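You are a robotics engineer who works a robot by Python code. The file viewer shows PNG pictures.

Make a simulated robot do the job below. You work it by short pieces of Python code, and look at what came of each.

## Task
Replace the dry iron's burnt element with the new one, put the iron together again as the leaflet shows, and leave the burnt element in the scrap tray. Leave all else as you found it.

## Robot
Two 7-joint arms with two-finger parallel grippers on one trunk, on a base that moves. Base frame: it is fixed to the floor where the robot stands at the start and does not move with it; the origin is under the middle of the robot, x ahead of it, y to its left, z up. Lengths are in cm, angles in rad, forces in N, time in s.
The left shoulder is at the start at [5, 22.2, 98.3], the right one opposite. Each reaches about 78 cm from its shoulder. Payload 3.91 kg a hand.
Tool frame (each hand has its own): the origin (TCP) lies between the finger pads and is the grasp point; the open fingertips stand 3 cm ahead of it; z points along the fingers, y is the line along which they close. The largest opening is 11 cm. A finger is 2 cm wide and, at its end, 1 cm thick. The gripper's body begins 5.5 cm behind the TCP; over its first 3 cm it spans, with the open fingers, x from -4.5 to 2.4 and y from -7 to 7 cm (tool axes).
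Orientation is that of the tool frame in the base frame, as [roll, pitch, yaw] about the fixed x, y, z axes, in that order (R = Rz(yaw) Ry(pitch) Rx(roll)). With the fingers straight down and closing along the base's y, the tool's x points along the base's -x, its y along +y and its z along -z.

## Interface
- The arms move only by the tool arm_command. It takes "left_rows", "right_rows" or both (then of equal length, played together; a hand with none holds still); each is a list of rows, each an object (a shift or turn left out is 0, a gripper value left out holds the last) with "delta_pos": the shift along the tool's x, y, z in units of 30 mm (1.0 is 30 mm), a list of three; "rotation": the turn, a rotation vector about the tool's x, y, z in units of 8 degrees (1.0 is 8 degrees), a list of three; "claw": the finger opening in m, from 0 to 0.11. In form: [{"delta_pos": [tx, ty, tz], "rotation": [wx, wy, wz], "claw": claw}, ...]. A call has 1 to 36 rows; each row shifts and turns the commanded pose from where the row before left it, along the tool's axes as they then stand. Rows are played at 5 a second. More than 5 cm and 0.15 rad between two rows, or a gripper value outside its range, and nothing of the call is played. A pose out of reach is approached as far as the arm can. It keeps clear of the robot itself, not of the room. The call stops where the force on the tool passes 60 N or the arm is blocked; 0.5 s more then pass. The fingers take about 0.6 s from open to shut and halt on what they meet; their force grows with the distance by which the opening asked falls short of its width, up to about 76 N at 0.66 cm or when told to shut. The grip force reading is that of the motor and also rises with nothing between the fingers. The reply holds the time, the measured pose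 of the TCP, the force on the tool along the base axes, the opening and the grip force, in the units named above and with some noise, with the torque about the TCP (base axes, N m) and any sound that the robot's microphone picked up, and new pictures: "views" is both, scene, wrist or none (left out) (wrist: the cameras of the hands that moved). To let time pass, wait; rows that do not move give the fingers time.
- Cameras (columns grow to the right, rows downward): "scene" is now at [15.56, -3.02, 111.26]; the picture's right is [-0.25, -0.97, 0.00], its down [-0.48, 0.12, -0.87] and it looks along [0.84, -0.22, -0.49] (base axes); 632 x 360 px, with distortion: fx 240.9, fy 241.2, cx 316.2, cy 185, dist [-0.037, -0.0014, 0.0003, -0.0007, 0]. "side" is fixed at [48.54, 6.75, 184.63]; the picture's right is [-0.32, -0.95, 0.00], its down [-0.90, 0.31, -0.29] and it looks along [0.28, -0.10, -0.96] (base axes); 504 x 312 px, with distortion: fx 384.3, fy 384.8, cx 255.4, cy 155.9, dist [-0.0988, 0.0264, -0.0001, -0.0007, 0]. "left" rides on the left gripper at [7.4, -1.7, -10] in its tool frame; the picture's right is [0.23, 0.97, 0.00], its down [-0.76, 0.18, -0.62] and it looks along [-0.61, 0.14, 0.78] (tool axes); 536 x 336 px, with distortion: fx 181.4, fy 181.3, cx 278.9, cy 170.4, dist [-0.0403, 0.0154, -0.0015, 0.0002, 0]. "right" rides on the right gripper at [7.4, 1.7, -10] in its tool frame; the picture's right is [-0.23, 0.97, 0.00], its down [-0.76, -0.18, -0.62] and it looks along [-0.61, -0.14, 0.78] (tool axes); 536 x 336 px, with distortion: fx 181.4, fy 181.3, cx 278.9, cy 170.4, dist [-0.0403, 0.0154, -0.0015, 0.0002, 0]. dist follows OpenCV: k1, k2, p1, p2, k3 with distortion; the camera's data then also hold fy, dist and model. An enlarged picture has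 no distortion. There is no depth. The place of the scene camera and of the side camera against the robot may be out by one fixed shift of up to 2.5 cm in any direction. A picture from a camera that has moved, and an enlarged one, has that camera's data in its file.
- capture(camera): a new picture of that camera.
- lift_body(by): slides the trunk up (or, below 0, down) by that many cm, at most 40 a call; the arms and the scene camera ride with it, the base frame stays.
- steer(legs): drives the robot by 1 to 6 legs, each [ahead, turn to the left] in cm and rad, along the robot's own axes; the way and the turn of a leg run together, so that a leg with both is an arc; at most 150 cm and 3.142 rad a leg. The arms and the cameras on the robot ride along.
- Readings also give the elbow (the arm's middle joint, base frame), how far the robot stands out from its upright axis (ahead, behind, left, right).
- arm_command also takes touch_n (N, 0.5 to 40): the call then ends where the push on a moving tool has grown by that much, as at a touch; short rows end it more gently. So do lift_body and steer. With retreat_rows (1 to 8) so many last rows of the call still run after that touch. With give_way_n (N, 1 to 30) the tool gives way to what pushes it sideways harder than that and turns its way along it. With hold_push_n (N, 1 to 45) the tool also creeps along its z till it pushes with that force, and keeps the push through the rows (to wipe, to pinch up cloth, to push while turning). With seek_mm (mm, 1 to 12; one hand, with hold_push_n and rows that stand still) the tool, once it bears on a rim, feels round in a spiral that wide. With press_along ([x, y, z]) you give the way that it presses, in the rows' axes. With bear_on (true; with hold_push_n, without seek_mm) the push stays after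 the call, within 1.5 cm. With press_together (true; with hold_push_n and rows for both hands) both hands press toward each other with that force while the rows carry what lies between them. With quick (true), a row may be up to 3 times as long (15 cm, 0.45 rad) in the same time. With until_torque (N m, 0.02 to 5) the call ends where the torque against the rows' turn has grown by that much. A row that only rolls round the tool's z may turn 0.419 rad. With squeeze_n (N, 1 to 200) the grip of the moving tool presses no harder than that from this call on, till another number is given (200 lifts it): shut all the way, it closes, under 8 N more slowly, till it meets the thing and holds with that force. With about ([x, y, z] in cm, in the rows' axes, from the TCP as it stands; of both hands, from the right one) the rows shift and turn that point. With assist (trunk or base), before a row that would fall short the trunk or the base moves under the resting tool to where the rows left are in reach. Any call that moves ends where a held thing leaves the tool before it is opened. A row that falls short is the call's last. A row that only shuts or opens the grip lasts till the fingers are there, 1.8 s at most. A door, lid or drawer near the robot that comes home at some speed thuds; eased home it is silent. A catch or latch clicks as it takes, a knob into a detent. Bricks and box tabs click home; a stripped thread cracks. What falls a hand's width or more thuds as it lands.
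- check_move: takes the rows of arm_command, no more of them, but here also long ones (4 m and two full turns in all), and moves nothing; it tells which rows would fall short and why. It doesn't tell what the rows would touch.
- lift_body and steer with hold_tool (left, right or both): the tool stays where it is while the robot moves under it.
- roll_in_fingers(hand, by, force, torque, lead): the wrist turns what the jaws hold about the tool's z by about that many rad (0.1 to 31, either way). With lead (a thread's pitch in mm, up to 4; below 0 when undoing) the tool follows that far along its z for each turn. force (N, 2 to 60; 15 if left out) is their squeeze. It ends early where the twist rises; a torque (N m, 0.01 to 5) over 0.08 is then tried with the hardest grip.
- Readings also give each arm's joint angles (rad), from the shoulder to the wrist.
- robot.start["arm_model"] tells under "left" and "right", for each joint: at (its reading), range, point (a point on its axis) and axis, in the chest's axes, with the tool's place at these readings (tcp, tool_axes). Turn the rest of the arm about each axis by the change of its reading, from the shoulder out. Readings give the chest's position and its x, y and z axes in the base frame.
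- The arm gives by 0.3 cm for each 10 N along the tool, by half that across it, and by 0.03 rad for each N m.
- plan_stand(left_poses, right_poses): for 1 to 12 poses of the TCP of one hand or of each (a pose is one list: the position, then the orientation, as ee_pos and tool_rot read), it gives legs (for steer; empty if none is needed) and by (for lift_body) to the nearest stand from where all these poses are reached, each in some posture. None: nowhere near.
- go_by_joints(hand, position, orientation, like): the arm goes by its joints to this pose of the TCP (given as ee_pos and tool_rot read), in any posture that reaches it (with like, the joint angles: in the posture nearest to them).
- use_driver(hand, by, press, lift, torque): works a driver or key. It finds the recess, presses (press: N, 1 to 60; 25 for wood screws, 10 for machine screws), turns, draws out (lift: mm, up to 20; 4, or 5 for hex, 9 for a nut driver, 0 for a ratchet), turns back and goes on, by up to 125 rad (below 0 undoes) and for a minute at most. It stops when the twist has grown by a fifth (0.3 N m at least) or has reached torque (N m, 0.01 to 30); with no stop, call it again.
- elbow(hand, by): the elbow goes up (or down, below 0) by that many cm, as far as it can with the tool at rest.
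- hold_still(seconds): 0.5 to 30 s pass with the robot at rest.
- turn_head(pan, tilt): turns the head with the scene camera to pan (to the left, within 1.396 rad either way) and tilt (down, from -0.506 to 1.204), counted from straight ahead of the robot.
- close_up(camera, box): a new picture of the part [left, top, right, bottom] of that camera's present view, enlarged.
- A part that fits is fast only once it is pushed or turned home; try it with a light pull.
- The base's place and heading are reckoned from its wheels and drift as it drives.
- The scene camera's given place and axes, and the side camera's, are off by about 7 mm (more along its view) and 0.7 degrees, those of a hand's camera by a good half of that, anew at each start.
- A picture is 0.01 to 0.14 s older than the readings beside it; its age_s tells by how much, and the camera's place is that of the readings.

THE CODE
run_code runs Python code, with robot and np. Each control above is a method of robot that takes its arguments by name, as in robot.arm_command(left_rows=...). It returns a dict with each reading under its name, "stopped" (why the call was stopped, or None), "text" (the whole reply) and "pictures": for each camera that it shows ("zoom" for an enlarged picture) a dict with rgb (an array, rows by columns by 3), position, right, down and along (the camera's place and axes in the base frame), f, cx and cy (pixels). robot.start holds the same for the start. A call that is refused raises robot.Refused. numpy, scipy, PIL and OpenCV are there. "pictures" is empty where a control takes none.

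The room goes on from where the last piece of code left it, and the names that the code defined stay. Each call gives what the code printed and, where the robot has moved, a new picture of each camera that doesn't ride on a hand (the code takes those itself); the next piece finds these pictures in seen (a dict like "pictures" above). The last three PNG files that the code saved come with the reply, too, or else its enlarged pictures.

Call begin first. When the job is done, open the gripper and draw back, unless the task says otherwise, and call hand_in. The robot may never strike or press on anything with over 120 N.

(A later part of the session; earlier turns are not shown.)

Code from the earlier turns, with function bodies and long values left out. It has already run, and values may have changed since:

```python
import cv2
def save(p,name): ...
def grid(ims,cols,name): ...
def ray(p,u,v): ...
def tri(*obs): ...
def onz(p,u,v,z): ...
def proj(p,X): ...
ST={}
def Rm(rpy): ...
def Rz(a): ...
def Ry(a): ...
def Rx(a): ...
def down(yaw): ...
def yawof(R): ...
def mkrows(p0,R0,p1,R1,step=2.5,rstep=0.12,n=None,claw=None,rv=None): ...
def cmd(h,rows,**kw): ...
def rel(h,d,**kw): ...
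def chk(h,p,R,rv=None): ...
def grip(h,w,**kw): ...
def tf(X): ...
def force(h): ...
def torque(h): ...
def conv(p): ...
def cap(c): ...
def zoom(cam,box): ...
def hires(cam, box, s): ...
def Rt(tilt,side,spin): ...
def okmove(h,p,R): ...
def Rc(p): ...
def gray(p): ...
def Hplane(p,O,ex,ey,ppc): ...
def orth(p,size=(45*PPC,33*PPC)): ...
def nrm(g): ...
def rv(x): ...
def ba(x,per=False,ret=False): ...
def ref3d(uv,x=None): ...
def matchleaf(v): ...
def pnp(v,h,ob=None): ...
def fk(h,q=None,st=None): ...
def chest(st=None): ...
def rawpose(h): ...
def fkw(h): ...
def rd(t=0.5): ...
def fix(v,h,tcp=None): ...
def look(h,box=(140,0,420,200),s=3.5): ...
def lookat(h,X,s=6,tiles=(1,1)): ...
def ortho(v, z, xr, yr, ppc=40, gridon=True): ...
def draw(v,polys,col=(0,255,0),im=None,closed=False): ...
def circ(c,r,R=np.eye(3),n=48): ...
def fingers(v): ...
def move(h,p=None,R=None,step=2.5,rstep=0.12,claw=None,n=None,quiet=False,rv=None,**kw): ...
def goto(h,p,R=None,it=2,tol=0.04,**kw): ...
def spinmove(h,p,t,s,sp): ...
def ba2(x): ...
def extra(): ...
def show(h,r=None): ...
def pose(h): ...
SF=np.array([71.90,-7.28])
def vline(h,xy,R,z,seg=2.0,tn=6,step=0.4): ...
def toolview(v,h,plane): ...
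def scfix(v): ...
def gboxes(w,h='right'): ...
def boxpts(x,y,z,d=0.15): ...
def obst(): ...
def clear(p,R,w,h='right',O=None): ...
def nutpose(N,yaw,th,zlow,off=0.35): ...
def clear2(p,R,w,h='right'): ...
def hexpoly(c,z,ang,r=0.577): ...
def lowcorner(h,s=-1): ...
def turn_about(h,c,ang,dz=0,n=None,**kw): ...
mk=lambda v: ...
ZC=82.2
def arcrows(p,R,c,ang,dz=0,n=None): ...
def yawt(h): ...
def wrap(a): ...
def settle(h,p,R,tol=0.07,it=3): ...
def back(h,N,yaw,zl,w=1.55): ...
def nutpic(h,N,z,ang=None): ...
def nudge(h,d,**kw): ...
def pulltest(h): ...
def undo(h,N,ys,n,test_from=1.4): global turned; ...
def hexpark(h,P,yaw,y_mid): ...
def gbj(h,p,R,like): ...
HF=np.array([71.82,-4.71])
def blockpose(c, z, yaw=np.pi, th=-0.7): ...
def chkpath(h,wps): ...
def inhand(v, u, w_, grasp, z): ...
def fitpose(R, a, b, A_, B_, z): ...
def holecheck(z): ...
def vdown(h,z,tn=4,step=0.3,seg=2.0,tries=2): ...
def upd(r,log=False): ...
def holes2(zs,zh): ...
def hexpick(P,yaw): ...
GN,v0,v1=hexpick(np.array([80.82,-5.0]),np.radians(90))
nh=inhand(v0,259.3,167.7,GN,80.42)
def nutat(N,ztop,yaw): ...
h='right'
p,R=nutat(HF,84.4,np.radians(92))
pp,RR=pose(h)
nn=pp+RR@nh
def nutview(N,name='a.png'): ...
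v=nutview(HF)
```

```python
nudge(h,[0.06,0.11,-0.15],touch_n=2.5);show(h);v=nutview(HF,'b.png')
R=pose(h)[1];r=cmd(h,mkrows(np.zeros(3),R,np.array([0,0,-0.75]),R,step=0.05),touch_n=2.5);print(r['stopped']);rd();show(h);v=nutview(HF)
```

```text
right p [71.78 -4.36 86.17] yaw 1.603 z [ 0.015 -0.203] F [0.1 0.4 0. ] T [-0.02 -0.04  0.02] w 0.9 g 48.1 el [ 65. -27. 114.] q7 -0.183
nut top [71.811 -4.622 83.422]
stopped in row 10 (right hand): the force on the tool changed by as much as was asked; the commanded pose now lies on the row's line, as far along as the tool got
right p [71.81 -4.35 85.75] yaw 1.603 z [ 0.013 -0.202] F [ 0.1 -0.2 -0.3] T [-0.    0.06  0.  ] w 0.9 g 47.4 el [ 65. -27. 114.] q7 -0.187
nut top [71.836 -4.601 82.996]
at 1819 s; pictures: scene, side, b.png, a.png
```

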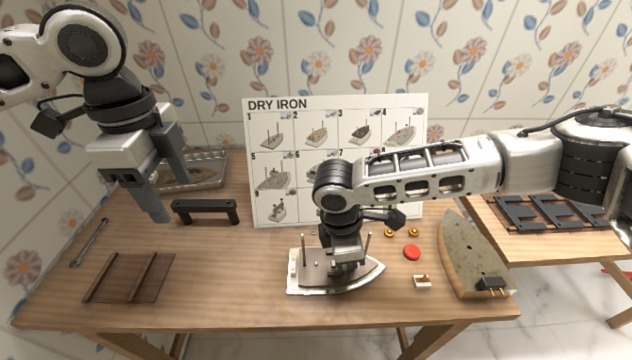

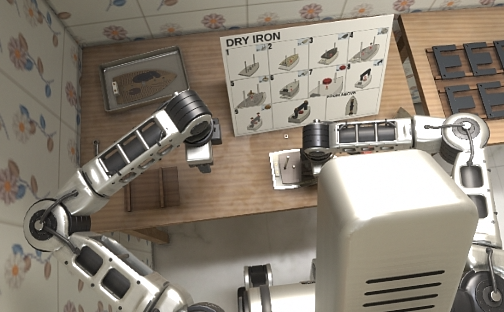

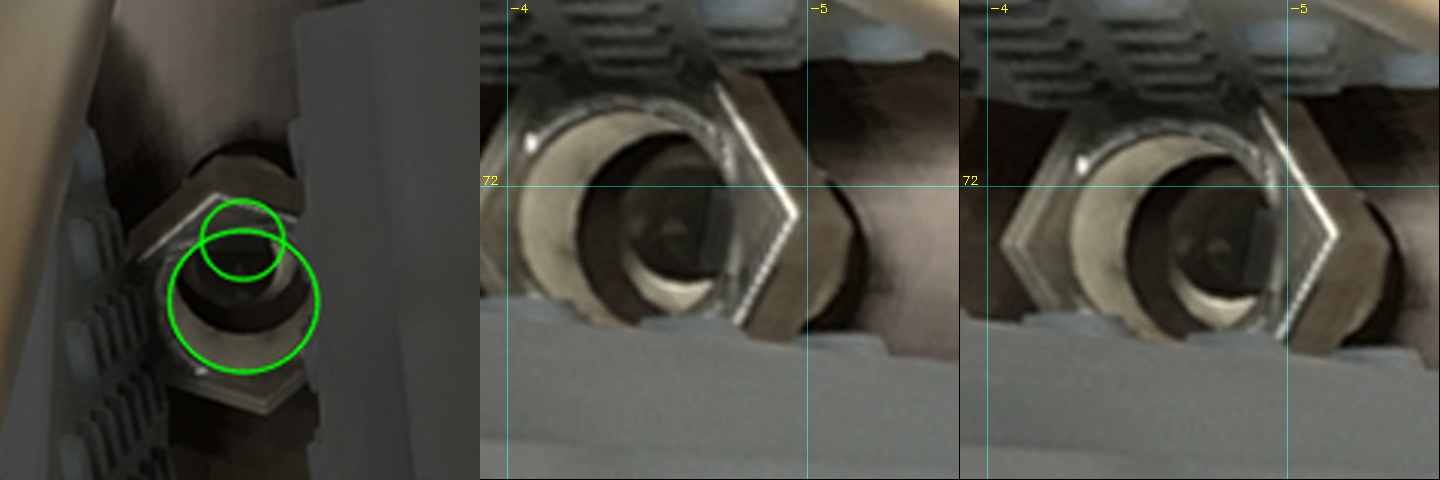

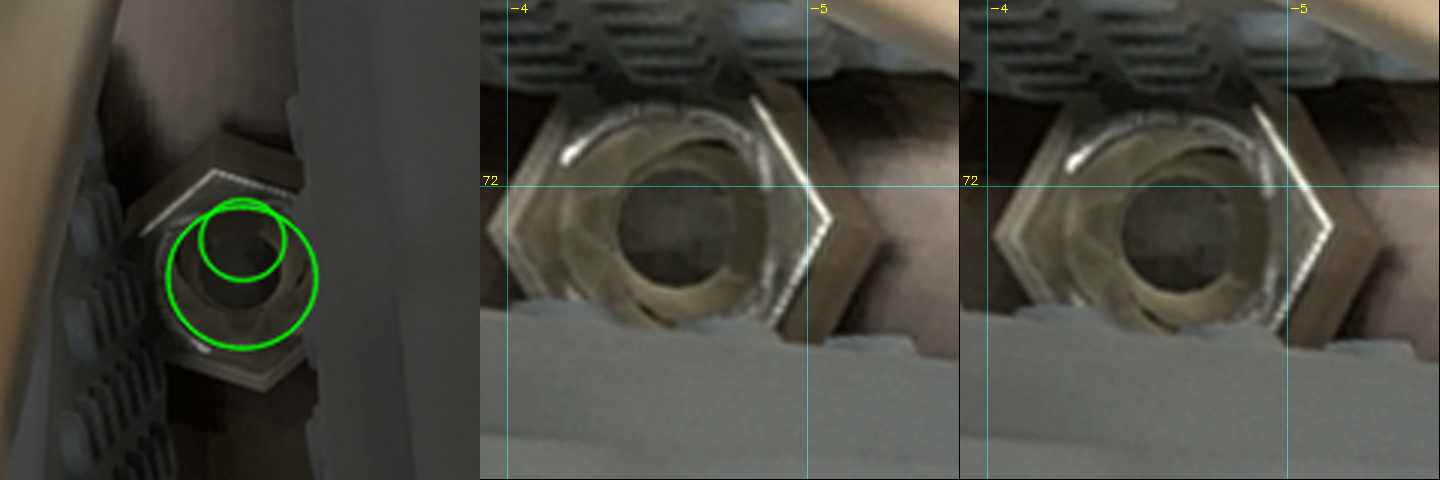

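```python
def nutc(): pp,RR=pose(h);return pp+RR@nh
nudge(h,[0,0,-0.08]);show(h)
c=nutc();turn_about(h,c,np.radians(119)-yawt(h),until_torque=0.2);rd();show(h);print(nutc())
if force(h)[2]<1.5: nudge(h,[0,0,-0.08]);show(h)
c=nutc();turn_about(h,c,-np.pi/3,dz=-0.03,until_torque=0.2);rd();show(h);print(nutc())
v=nutview(HF)
on,f=pulltest(h);print(on,f);show(h);print(nutc())
```

```text
right p [71.78 -4.25 85.77] yaw 1.603 z [ 0.013 -0.202] F [-0.1 -0.3  2.6] T [0.01 0.04 0.  ] w 0.9 g 47.5 el [ 65. -27. 114.] q7 -0.187
right p [71.79 -4.29 85.76] yaw 1.706 z [ 0.033 -0.202] F [-0.1  0.1  0.2] T [-0.05  0.1  -0.13] w 0.91 g 48.5 el [ 65. -27. 114.] q7 -0.272
[71.841 -4.542 83.009]
right p [71.74 -4.28 85.74] yaw 1.706 z [ 0.034 -0.204] F [-0.7 -2.5  3.2] T [-0.08  0.1  -0.12] w 0.91 g 48.9 el [ 65. -27. 114.] q7 -0.271
right p [72.09 -4.48 85.7 ] yaw 0.663 z [-0.161 -0.128] F [-0.7 -2.3  0.7] T [-0.05  0.03  0.01] w 0.9 g 47.6 el [ 64. -28. 112.] q7 0.567
[71.889 -4.644 82.945]
nut top [71.889 -4.644 82.945]
True -2.76
right p [72.07 -4.45 85.67] yaw 0.665 z [-0.162 -0.127] F [ 0.2 -0.1 -0.5] T [-0.04  0.03  0.02] w 0.9 g 47.9 el [ 64. -28. 112.] q7 0.565
[71.862 -4.61  82.925]
at 1827 s; pictures: scene, side, a.png
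```

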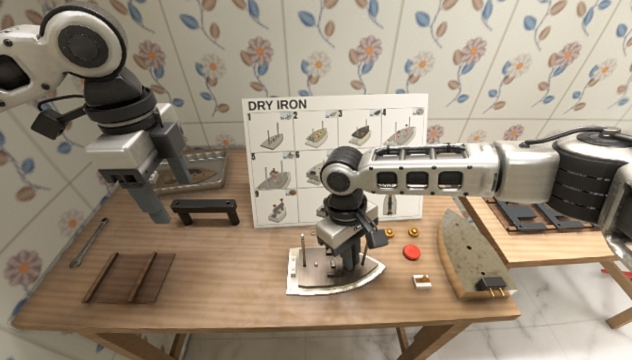

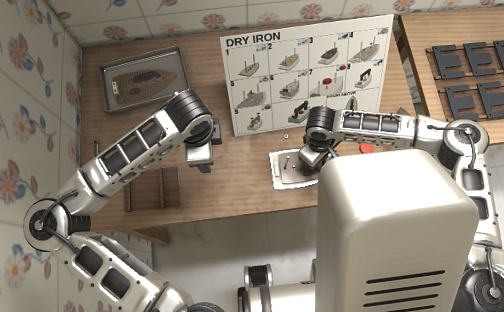

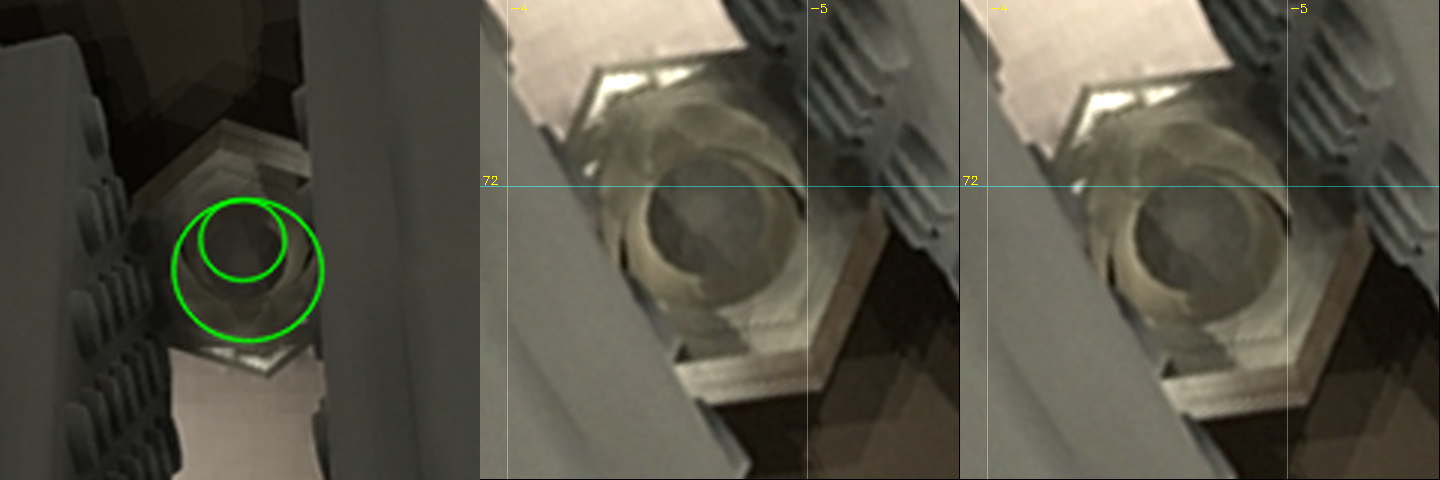

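```python
HF=np.array([71.84,-4.65])
turn_about(h,nutc(),np.radians(50)-yawt(h),until_torque=0.2);rd();show(h)
turned=np.radians(97.7)-yawt(h)   # forward since the thread's start
def runin(h,N,ys,ye,n,tq=0.15,sq=15):
    global turned
    pics=[]
    for i in range(n):
        y1=yawt(h)+np.pi/3
        while y1>ys+0.06: y1-=np.pi/3
        if y1<ye+0.3: y1=ys
        e=back(h,N,y1,ZC+0.08)
        pics.append(nutpic(h,N,82.95-turned/62.83))
        cmd(h,[{'claw':0},{}],squeeze_n=sq);w0=ST[h+'_width'];y0=yawt(h)
        r=turn_about(h,N,ye-y0,dz=0.0,until_torque=tq);ex_=extra();rd();d=wrap(y0-yawt(h));turned+=d
        print('%d from %.0f by %.0f err %s w %.2f %.2f g %.0f F %s T %s turns %.2f'%(i,np.degrees(y0),np.degrees(d),np.round(e,2),w0,ST[h+'_width'],ST[h+'_grip_force'],np.round(force(h),1),np.round(torque(h),2),turned/6.283),r['stopped'] or '',*ex_)
        if r['stopped'] or w0<0.7 or d<abs(ye-y0)-0.1: break
    grid(pics,7,'a.png')
runin(h,HF,np.radians(119),np.radians(59),10)
```

```text
right p [72.04 -4.41 85.68] yaw 0.869 z [-0.132 -0.159] F [ 0.3 -1.1  2.8] T [ 0.03 -0.   -0.01] w 0.9 g 47.4 el [ 65. -27. 112.] q7 0.398
0 from 110 by 51 err [0.07 0.02 0.01] w 0.89 0.89 g 38 F [-1.4 -2.   0.1] T [-0.09  0.02 -0.06] turns 0.27 
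1 from 119 by 60 err [0.   0.02 0.05] w 0.98 0.98 g 12 F [ 2.8  0.1 -0.2] T [ 0.02 -0.07  0.  ] turns 0.44 
2 from 119 by 61 err [ 0.02 -0.01  0.06] w 0.91 0.91 g 42 F [ 0.3 -0.2  2.8] T [-0.02 -0.04 -0.03] turns 0.61 
3 from 119 by 59 err [-0.04  0.03 -0.04] w 0.94 0.94 g 12 F [-2.5  1.1 -2.5] T [0.02 0.08 0.01] turns 0.77 
4 from 119 by 60 err [ 0.    0.03 -0.04] w 0.89 0.89 g 41 F [-2.8  0.5  0. ] T [0.01 0.04 0.01] turns 0.94 
5 from 119 by 60 err [ 0.01 -0.13 -0.11] w 0.96 0.97 g 10 F [3.  0.4 0.2] T [ 0.04 -0.08  0.01] turns 1.11 
6 from 119 by 60 err [0.14 0.03 0.06] w 0.93 0.93 g 26 F [-3.  -0.3  0.2] T [-0.01  0.06  0.05] turns 1.27 
7 from 119 by 60 err [ 0.03 -0.02 -0.05] w 0.94 0.94 g 16 F [-0.6  0.4  3.1] T [ 0.01  0.02 -0.01] turns 1.44 
8 from 119 by 60 err [0.11 0.02 0.07] w 0.92 0.92 g 18 F [2.5 0.5 0.3] T [ 0.01 -0.04  0.  ] turns 1.61 
9 from 119 by 60 err [ 0.01  0.04 -0.09] w 0.92 0.92 g 43 F [-0.7  0.8 -0.1] T [-0.    0.01  0.  ] turns 1.78
at 1930 s; pictures: scene, side, a.png
```

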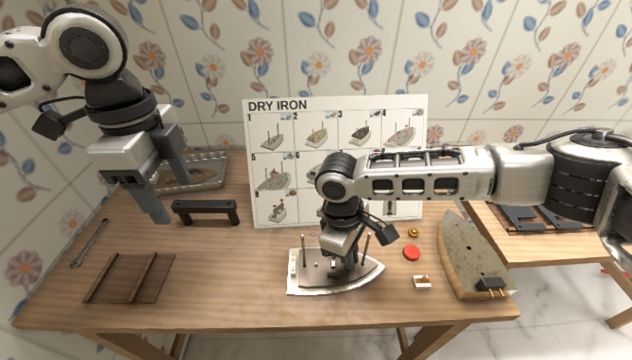

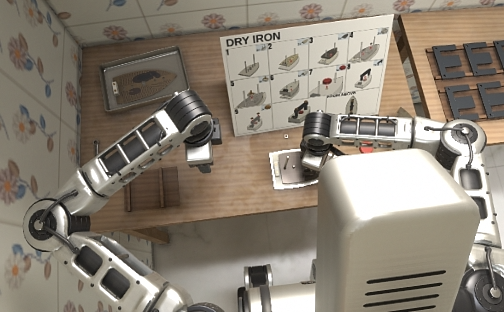

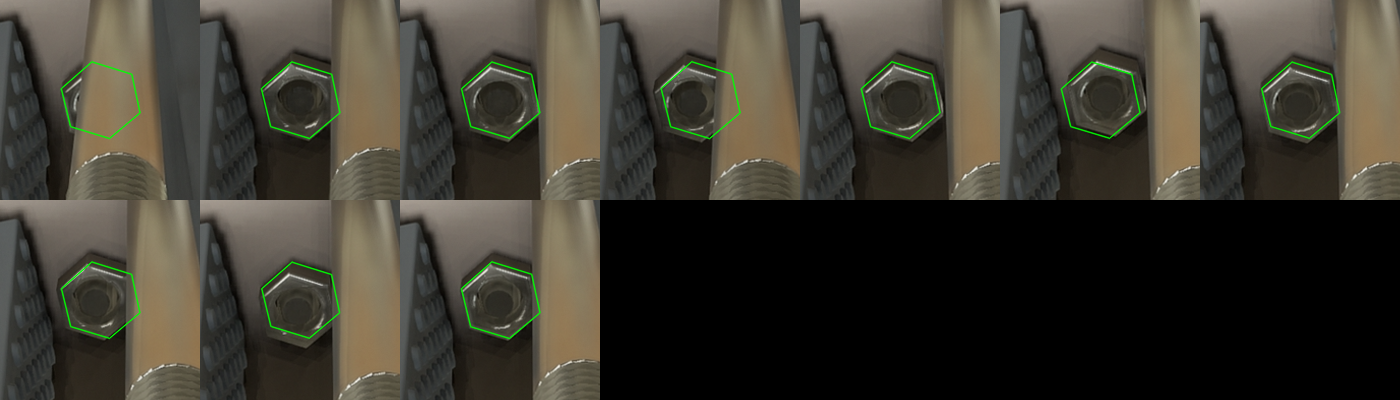

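```python
runin(h,HF,np.radians(119),np.radians(59),16,sq=30);show(h)
```

```text
0 from 119 by 60 err [-0.03 -0.   -0.04] w 0.91 0.91 g 45 F [2.5 1.1 0.1] T [ 0.   -0.05  0.01] turns 1.94 
1 from 119 by 60 err [-0.06  0.02 -0.05] w 0.90 0.90 g 45 F [-0.6 -0.  -0. ] T [ 0.01  0.02 -0.01] turns 2.11 
2 from 119 by 60 err [-0.01 -0.01 -0.06] w 0.88 0.88 g 45 F [ 0.5 -2.4  0.9] T [-0.11 -0.1   0.  ] turns 2.28 
3 from 119 by 60 err [ 0.   -0.   -0.04] w 0.90 0.90 g 43 F [2.8 0.  0.2] T [ 0.08 -0.08  0.03] turns 2.44 
4 from 119 by 60 err [ 0.01 -0.06 -0.02] w 0.93 0.93 g 30 F [ 0.6 -3.   0.4] T [-0.09 -0.05  0.  ] turns 2.61 
5 from 119 by 59 err [-0.01 -0.04 -0.07] w 0.92 0.92 g 45 F [-0.8 -0.6  0.3] T [-0.01 -0.04  0.  ] turns 2.77 
6 from 119 by 60 err [ 0.05 -0.01  0.05] w 0.88 0.88 g 45 F [-3.8 -1.1  3.1] T [-0.01  0.07 -0.01] turns 2.94 
7 from 119 by 60 err [0.02 0.09 0.02] w 0.90 0.90 g 48 F [-0.9  0.5 -0. ] T [-0.05 -0.02  0.  ] turns 3.11 
8 from 119 by 60 err [-0.03  0.05 -0.08] w 0.93 0.93 g 45 F [-0.9 -2.5  0.7] T [-0.06  0.02  0.05] turns 3.27 
9 from 119 by 60 err [ 0.04 -0.    0.02] w 0.88 0.88 g 45 F [ 3.2 -2.7  0.4] T [-0.05 -0.1   0.01] turns 3.44 
10 from 119 by 60 err [-0.03 -0.06 -0.06] w 0.89 0.89 g 44 F [-0.3  0.8  0. ] T [-0.    0.01 -0.02] turns 3.61 
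11 from 119 by 60 err [-0.01  0.05  0.01] w 0.90 0.90 g 43 F [-0.6 -3.   0. ] T [-0.04  0.03  0.  ] turns 3.77 
12 from 119 by 60 err [-0.02  0.01 -0.02] w 0.90 0.90 g 44 F [-0.3  1.   0.1] T [ 0.04 -0.02 -0.01] turns 3.94 
13 from 119 by 60 err [-0.01  0.06  0.01] w 0.88 0.89 g 46 F [-5.1  0.1  0.5] T [0.06 0.16 0.1 ] turns 4.11 
14 from 119 by 61 err [-0.04  0.03 -0.01] w 0.89 1.01 g 35 F [-2.4  0.2  2.6] T [0.01 0.1  0.02] turns 4.28 
15 from 118 by 33 err [-0.04  0.    0.05] w 1.02 0.90 g 31 F [ 1.2 -0.3  0.9] T [ 0.   -0.02  0.01] turns 4.37 stopped in row 8 (right hand): the torque grew by the amount asked; the commanded pose is now the measured one
right p [71.85 -4.31 85.49] yaw 1.484 z [-0.016 -0.194] F [ 1.2 -0.3  0.9] T [ 0.   -0.02  0.01] w 0.9 g 31.4 el [ 64. -28. 111.] q7 -0.122
at 2090 s; pictures: scene, side, a.png
```

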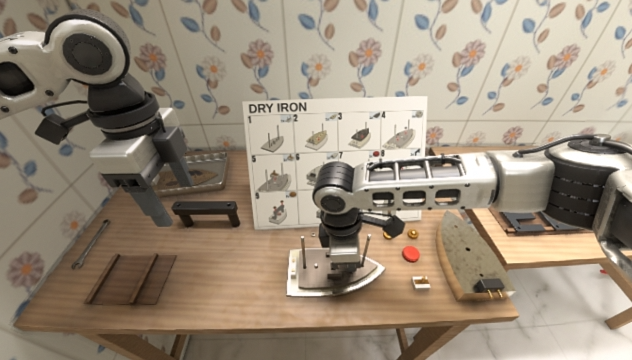

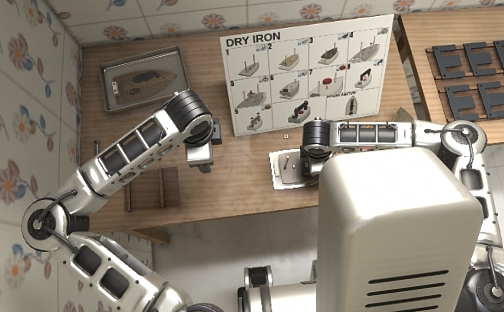

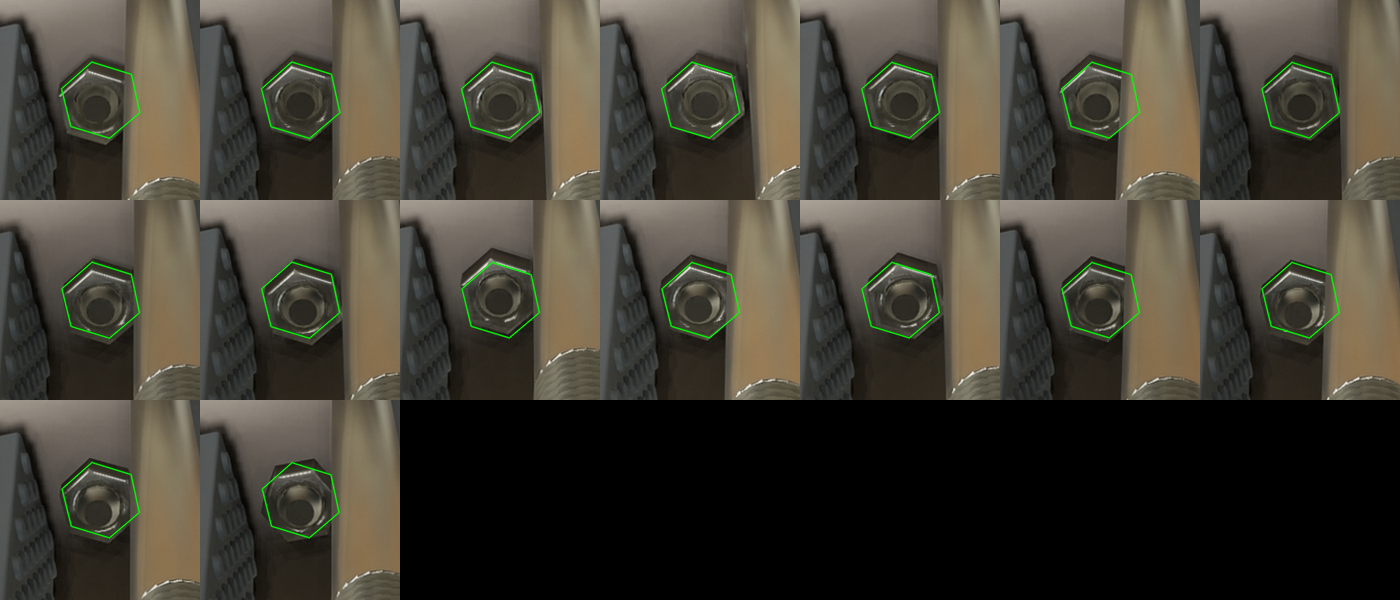

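```python
def meanT(h,n=4):
    T=[]
    for k in range(n): rd();T.append(torque(h))
    return np.mean(T,0)
grip(h,1.55);rd();settle(h,*nutpose(HF,np.radians(90),-0.2,ZC+0.06,0.6))
v=lookat(h,[*HF,82.53],6);a=ortho(v,82.53,(HF[0]-.8,HF[0]+.8),(HF[1]-.8,HF[1]+.8),250);save(a,'a.png');show(h);print(lowcorner(h))
```

```text
right p [71.85 -4.31 85.49] yaw 1.484 z [-0.016 -0.194] F [-0.  -0.1  0.1] T [ 0.02  0.   -0.02] w 1.51 g 0.1 el [ 64. -28. 111.] q7 -0.122
right p [71.84 -4.48 85.35] yaw 1.576 z [ 0.001 -0.205] F [-0.4 -0.2  0.4] T [ 0.01 -0.02  0.02] w 1.51 g 0.0 el [ 65. -27. 112.] q7 -0.195
[71.838 -4.12  82.208]
at 2093 s; pictures: scene, side, a.png
```

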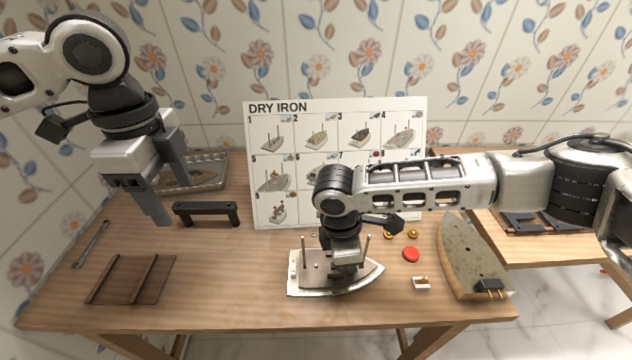

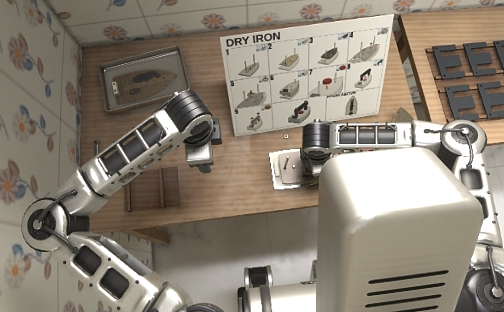

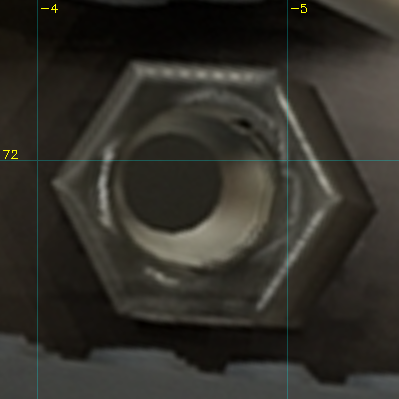

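```python
def snug(h,N,tmax=0.22,step=0.025,n=12):
    y0=yawt(h)
    for i in range(n):
        r=turn_about(h,N,-step,n=1);ex_=extra();T=meanT(h,3)
        print('%.1f deg'%np.degrees(wrap(y0-yawt(h))),'Tz %.3f'%T[2],'F',np.round(force(h),1),'w',ST[h+'_width'],*ex_)
        if T[2]>tmax or ST[h+'_width']>w_lim: break
HF=np.array([71.86,-4.64])
settle(h,*nutpose(HF,np.radians(87),-0.2,ZC+0.04,0.6))
cmd(h,[{'claw':0},{},{}],squeeze_n=200);rd();show(h);w_lim=ST[h+'_width']+0.09
snug(h,HF)
grip(h,1.55);rd()
v=lookat(h,[*HF,82.53],6);a=ortho(v,82.53,(HF[0]-.8,HF[0]+.8),(HF[1]-.8,HF[1]+.8),250);save(a,'a.png');save(zoom('scene',[270,195,400,305]),'c.png')
```

```text
right p [71.89 -4.4  85.35] yaw 1.519 z [-0.009 -0.196] F [-0.1 -0.   0.7] T [ 0.04 -0.   -0.05] w 0.89 g 75.9 el [ 64. -27. 112.] q7 -0.152
1.3 deg Tz 0.087 F [0.1 0.1 0.6] w 0.89
2.7 deg Tz 0.127 F [-3.1 -0.2 -0.2] w 0.89
4.0 deg Tz 0.103 F [-3.4  0.8  0. ] w 0.89
5.4 deg Tz 0.100 F [-3.   0.3 -0.2] w 0.89
6.9 deg Tz 0.123 F [-4.1  0.1 -0. ] w 0.89
8.3 deg Tz 0.093 F [-3.8 -0.5 -0.4] w 0.89
9.6 deg Tz 0.123 F [-0.6  0.3  0.8] w 0.89
11.3 deg Tz 0.100 F [-0.3  0.5  0.8] w 0.89
12.6 deg Tz 0.130 F [-0.2 -0.1  1. ] w 0.89
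14.1 deg Tz 0.107 F [-2.8  0.7  0. ] w 0.89
15.4 deg Tz 0.110 F [-0.4  0.2  0.4] w 0.89
16.9 deg Tz 0.150 F [-2.7 -0.4  0.2] w 0.89
right p [72.03 -4.46 85.34] yaw 1.224 z [-0.07 -0.18] F [-0.7  0.2  0.1] T [0.03 0.02 0.02] w 1.57 g 0.0 el [ 64. -28. 111.] q7 0.079
at 2121 s; pictures: scene, side, a.png, c.png
```

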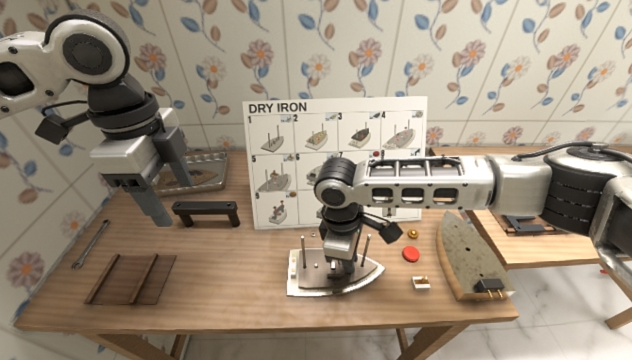

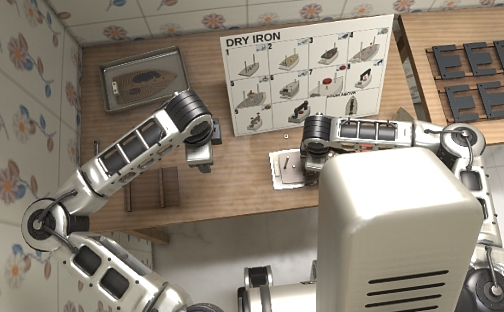

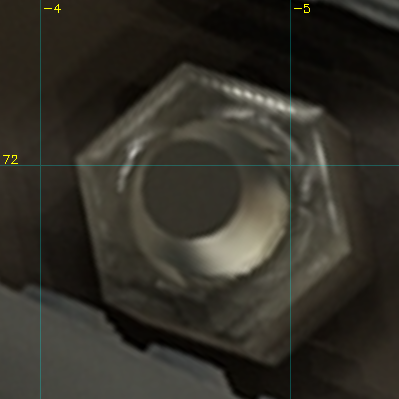

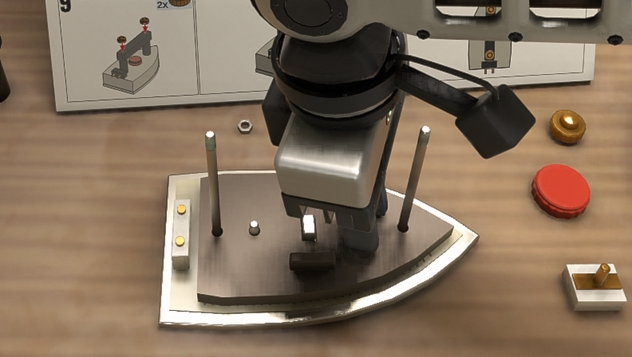

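```python
HF=np.array([71.87,-4.68])
settle(h,*nutpose(HF,np.radians(72),-0.2,ZC+0.04,0.6))
cmd(h,[{'claw':0},{},{}],squeeze_n=200);rd();show(h);w_lim=ST[h+'_width']+0.09
snug(h,HF,n=6,step=0.035)
back(h,HF,np.radians(119),ZC+0.04)
v=lookat(h,[*HF,82.53],6,(1,2));a=ortho(v,82.53,(HF[0]-.8,HF[0]+.8),(HF[1]-.8,HF[1]+.8),250);grid([a,v['rgb']],2,'a.png')
```

```text
right p [71.92 -4.56 85.37] yaw 1.249 z [-0.056 -0.191] F [ 1.4 -0.2  1. ] T [-0.06 -0.07  0.04] w 0.87 g 75.7 el [ 64. -27. 111.] q7 0.07
1.5 deg Tz 0.160 F [ 0.7 -2.7  1.3] w 0.87
3.5 deg Tz 0.113 F [ 0.4 -3.1  1.1] w 0.87
5.4 deg Tz 0.173 F [ 0.3 -2.8  0.8] w 0.87
7.4 deg Tz 0.203 F [ 0.7 -2.9  0.7] w 0.87
9.4 deg Tz 0.160 F [ 0.3 -3.6  0.8] w 0.87
11.4 deg Tz 0.150 F [0.4 0.3 1. ] w 0.87
at 2144 s; pictures: scene, side, a.png
```

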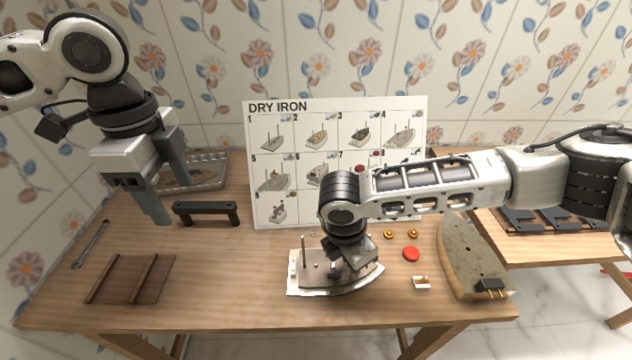

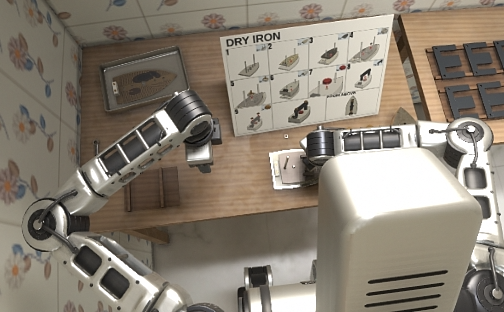

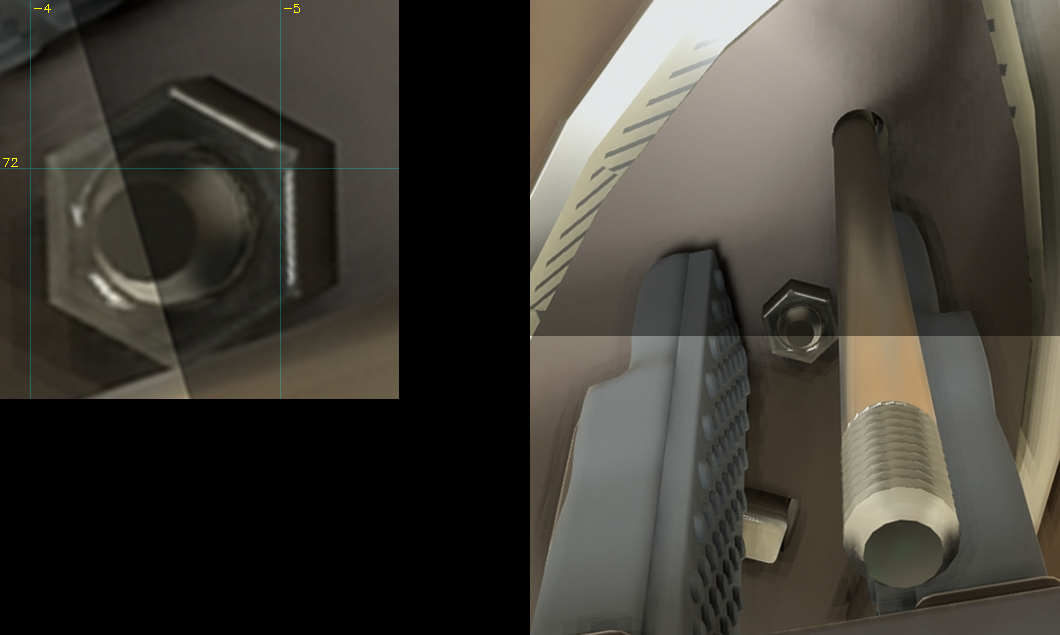

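```python
HF=np.array([71.82,-4.62])
settle(h,*nutpose(HF,np.radians(120),-0.2,ZC+0.04,0.6))
cmd(h,[{'claw':0},{},{}],squeeze_n=200);rd();show(h);w_lim=ST[h+'_width']+0.08
snug(h,HF,tmax=0.3,n=14,step=0.06)
grip(h,1.55);rd()
v=lookat(h,[*HF,82.53],6,(1,2));a=ortho(v,82.53,(HF[0]-.8,HF[0]+.8),(HF[1]-.8,HF[1]+.8),250);grid([a,draw(v,[circ([*SF,82.05],0.36),[[*SF,92.6]]])],2,'a.png');save(zoom('scene',[270,195,400,305]),'c.png')
```

```text
right p [71.76 -4.5  85.39] yaw 2.102 z [ 0.099 -0.17 ] F [-0.7 -0.8  0.6] T [-0.02  0.02  0.07] w 0.88 g 76.3 el [ 65. -28. 113.] q7 -0.632
3.3 deg Tz 0.160 F [-1.2 -0.6 -0.3] w 0.9
7.0 deg Tz 0.150 F [-0.5 -0.3  0.6] w 0.86
10.2 deg Tz 0.150 F [-0.8  0.2  0.8] w 0.86
13.8 deg Tz 0.147 F [-0.6 -0.4  0.5] w 0.9
17.1 deg Tz 0.130 F [-1.3 -0.6  0.5] w 0.9
20.6 deg Tz 0.187 F [-0.5  0.2  0.5] w 0.9
23.7 deg Tz 0.200 F [-1.1 -0.3  0.6] w 0.9
27.5 deg Tz 0.150 F [ 0.2 -0.6  0.2] w 0.9
30.9 deg Tz 0.177 F [ 0.  -0.2  0.4] w 0.9
34.2 deg Tz 0.200 F [2.4 0.3 0.7] w 0.9
37.7 deg Tz 0.173 F [-0.4  0.9 -4.2] w 0.9
41.0 deg Tz 0.237 F [-1.1  1.  -4.2] w 0.9
44.6 deg Tz 0.213 F [-3.7  0.2 -1.2] w 0.9
47.8 deg Tz 0.203 F [-2.6  0.4 -0.1] w 0.9
right p [71.9  -4.49 85.33] yaw 1.259 z [-0.061 -0.186] F [-0.5  0.  -0.5] T [-0.01 -0.02  0.  ] w 1.59 g 0.1 el [ 64. -27. 111.] q7 0.056
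at 2177 s; pictures: scene, side, a.png, c.png
```

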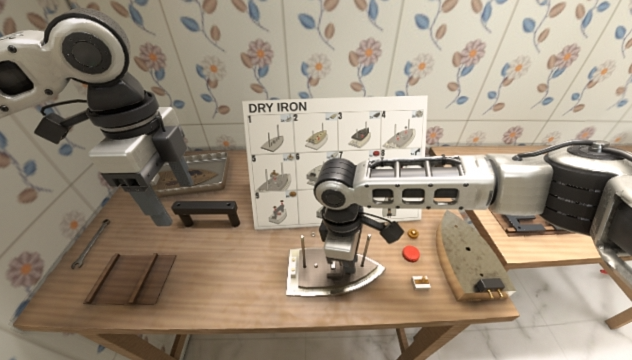

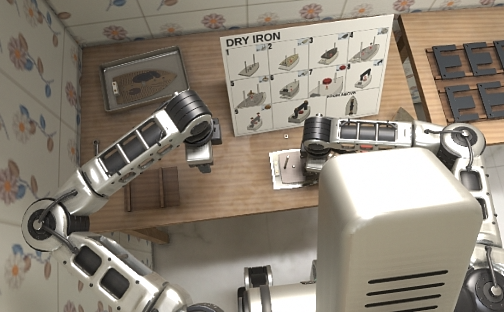

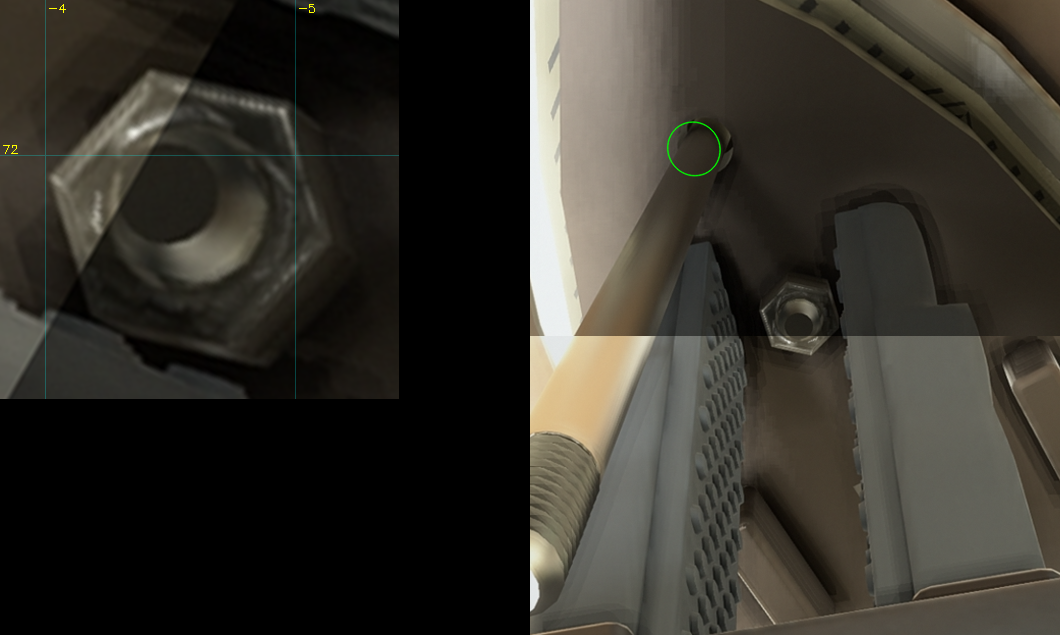

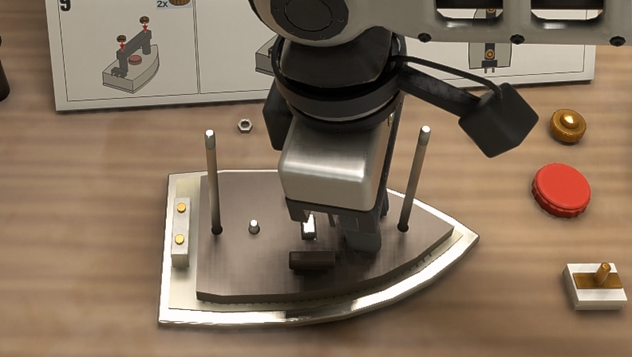

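```python
back(h,HF,np.radians(90),ZC+0.1)
rel(h,[0,0,2],step=0.4,touch_n=4);rel(h,[0,0,12]);rd()
goto(h,[70,-12,108],down(np.pi/2),it=0)
q=np.array(ST['right_joint angles']);like=q.copy();like[4]-=np.pi;like[5]*=-1;like[6]=-1.93
gbj(h,[70,-12,108],down(0),like)
P=np.array([81.2,2.95])
p,R=nutpose(P,np.radians(-90),-0.2,80.0,0.6)
goto(h,[p[0],p[1],98],R,it=0,claw=1.8)
goto(h,p+[0,0,1.3],R,it=1,step=1.5)
v=lookat(h,[*P,80.4],6);grid([draw(v,[hexpoly(P,80.42,np.radians(90))]),ortho(v,80.42,(P[0]-1,P[0]+1),(P[1]-1,P[1]+1),165)],2,'a.png')
```

```text
right p [71.85 -4.36 87.39] yaw 1.574 z [ 0.001 -0.195] F [0.3 0.1 0.2] T [-0.01 -0.    0.  ] w 1.59 g 0.0 el [ 65. -28. 113.] q7 -0.19
right p [71.84 -4.21 99.63] yaw 1.575 z [ 0.002 -0.194] F [-1.   0.6 -0.2] T [0.01 0.01 0.  ] w 1.59 g 0.0 el [ 65. -29. 119.] q7 -0.171
right p [ 69.83 -12.07 107.72] yaw 1.571 z [ 0.002 -0.008] F [-0.1  0.2  0.2] T [0.01 0.01 0.  ] w 1.59 g 0.1 el [ 60. -38. 121.] q7 -0.302
right p [ 69.96 -12.01 107.94] yaw 0.001 z [-0.004 -0.   ] F [-0.4 -0.3 -0. ] T [-0.03 -0.04  0.  ] w 1.59 g 0.0 el [ 60. -38. 121.] q7 -1.88
[1.662, 0.744, -1.361, 1.99, -1.393, 1.789, -1.88]
right p [81.27  2.74 98.12] yaw -1.567 z [0.002 0.197] F [-0.2 -0.2  0.2] T [0.01 0.01 0.08] w 1.77 g 0.2 el [ 66. -25. 115.] q7 -0.501
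right p [81.31  2.68 84.5 ] yaw -1.575 z [0.002 0.195] F [-0.1 -0.2 -0.4] T [0. 0. 0.] w 1.77 g 0.0 el [ 65. -24. 109.] q7 -0.574
at 2200 s; pictures: scene, side, a.png
```

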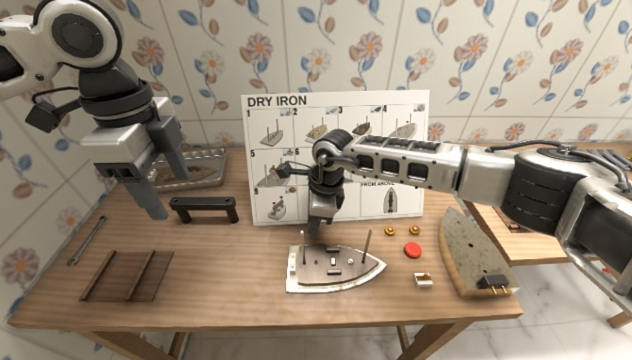

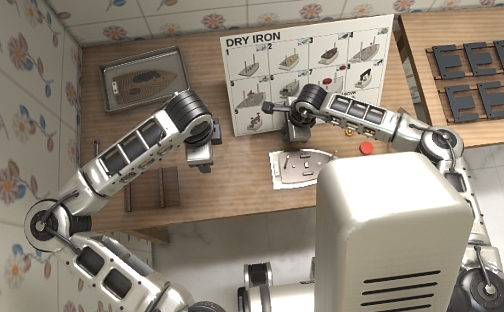

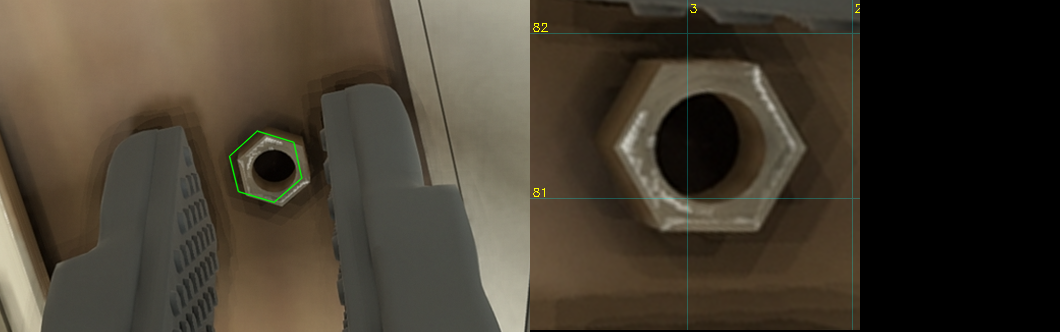

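```python
GN,v0,v1=hexpick(np.array([81.3,2.87]),np.radians(-90))
rel(h,[0,0,13.5],step=2);rd()
goto(h,[71.8,-3,98],GN[1],it=0)
A=look(h,(200,0,370,130),5);save(ortho(A,82.05,(67,77),(-8,9),60),'b.png')
```

```text
right p [81.27  2.76 83.8 ] yaw -1.573 z [0.003 0.196] F [0.1 0.3 0.2] T [ 0.01 -0.02 -0.01] w 1.77 g 0.0 el [ 65. -24. 108.] q7 -0.583
True [81.321  2.401 80.062] [-0.048 -0.205 -0.07 ]
right p [81.32  2.82 83.24] yaw -1.575 z [0.003 0.195] F [ 0.1  0.6 -0.2] T [-0.02 -0.04  0.02] w 0.96 g 14.4 el [ 65. -24. 108.] q7 -0.588
right p [81.28  2.72 84.2 ] yaw -1.574 z [0.002 0.195] F [-0.  -0.  -0.1] T [-0.02  0.01 -0.04] w 0.96 g 13.6 el [ 64. -24. 109.] q7 -0.578
right p [81.17  3.02 97.51] yaw -1.575 z [0.002 0.196] F [1.2 0.1 0. ] T [-0.02  0.01 -0.03] w 0.96 g 13.4 el [ 66. -25. 115.] q7 -0.487
right p [71.82 -3.19 98.06] yaw -1.574 z [0.002 0.196] F [ 0.1 -0.2  0.3] T [-0.01 -0.   -0.01] w 0.96 g 14.0 el [ 62. -34. 115.] q7 -0.26
at 2217 s; pictures: scene, side, a.png, b.png
```

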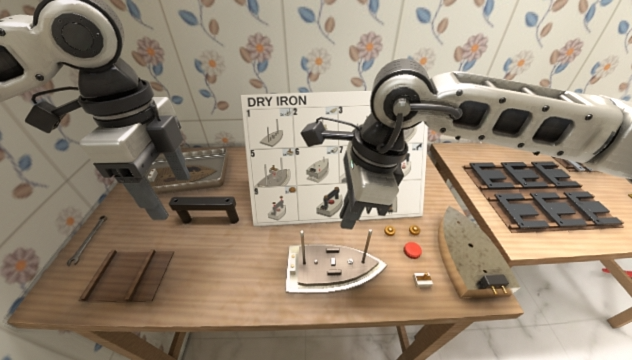

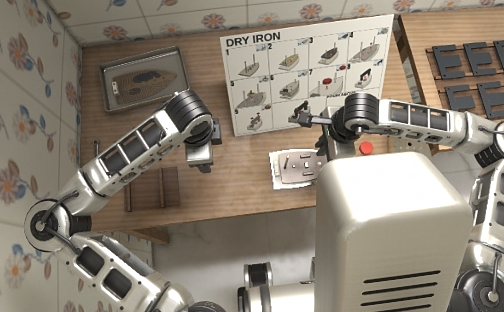

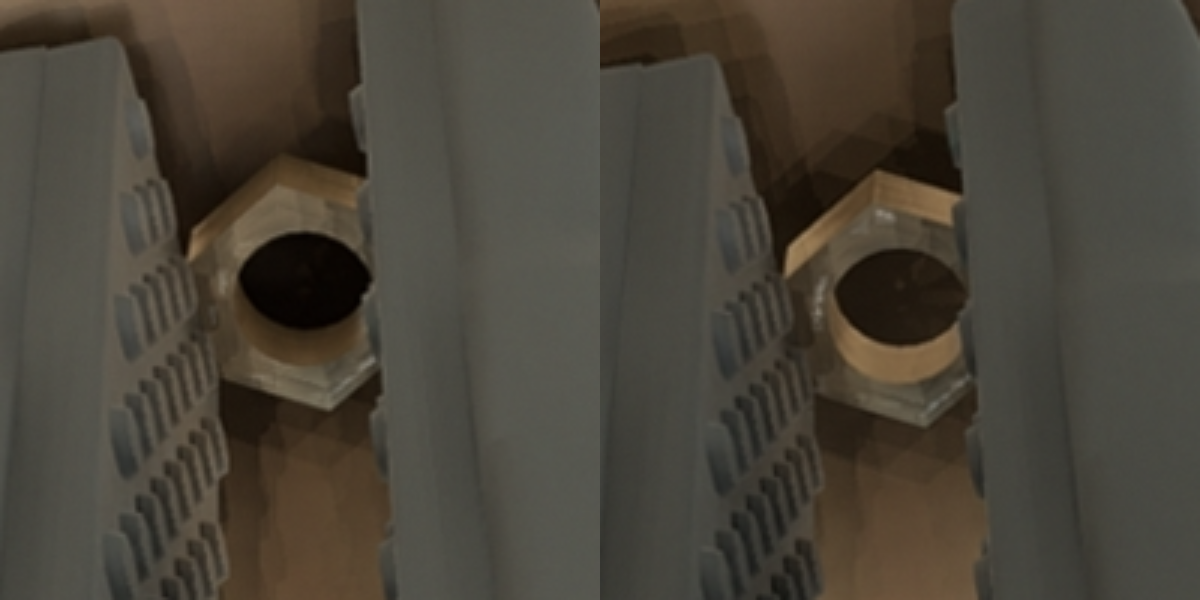

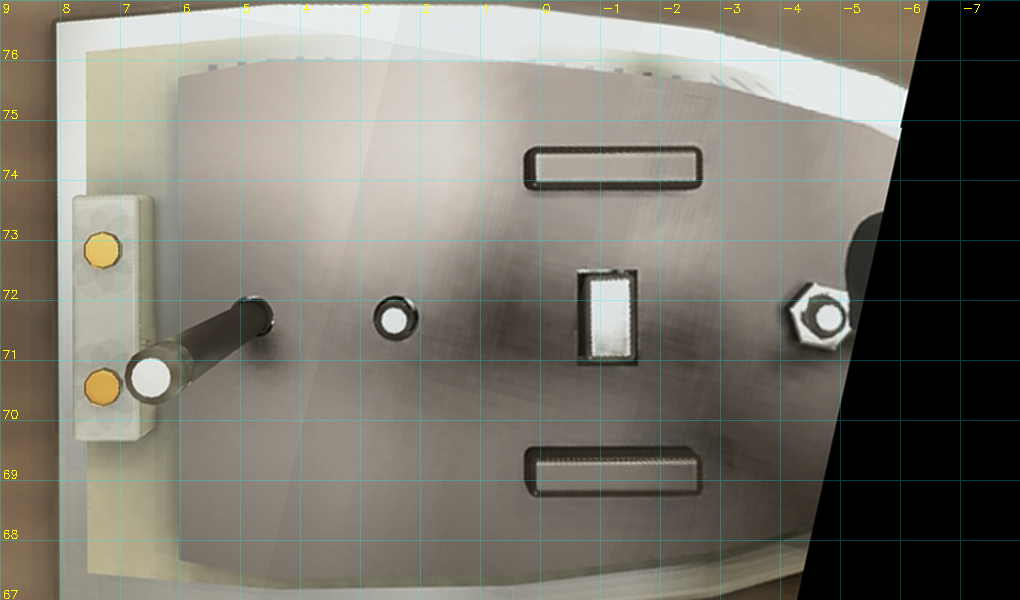

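```python
cmd(h,[{'claw':0},{},{}],squeeze_n=35);rd();show(h)
nh=inhand(v0,266.7,165,GN,80.42);print(nh)
HR=np.array([71.73,2.33])
p,R=nutat(HR,83.5,np.radians(-84))
goto(h,[p[0],p[1],98],R,it=0,step=2);goto(h,p+[0,0,2],R,it=1,step=1,touch_n=4);goto(h,p,R,it=2,step=0.3,touch_n=2.5)
v=nutview(HR)
```

```text
right p [71.82 -3.19 98.06] yaw -1.574 z [0.002 0.196] F [-0.3  0.5 -0.1] T [-0.03  0.    0.01] w 0.91 g 35.1 el [ 62. -34. 115.] q7 -0.26
[-0.483 -0.002  2.781]
right p [71.91  2.41 98.  ] yaw -1.465 z [-0.023  0.191] F [ 0.   0.1 -0.3] T [0.01 0.01 0.03] w 0.91 g 34.7 el [ 65. -29. 115.] q7 -0.305
right p [71.73  2.22 88.33] yaw -1.464 z [-0.015  0.192] F [-0.3  0.  -0.2] T [0.01 0.01 0.  ] w 0.91 g 34.9 el [ 64. -29. 110.] q7 -0.339
right p [71.69  2.14 86.29] yaw -1.465 z [-0.023  0.199] F [-0.1  0.  -0.5] T [-0.01 -0.01  0.  ] w 0.91 g 34.9 el [ 64. -29. 109.] q7 -0.361
nut top [71.676  2.228 83.464]
at 2230 s; pictures: scene, side, a.png
```

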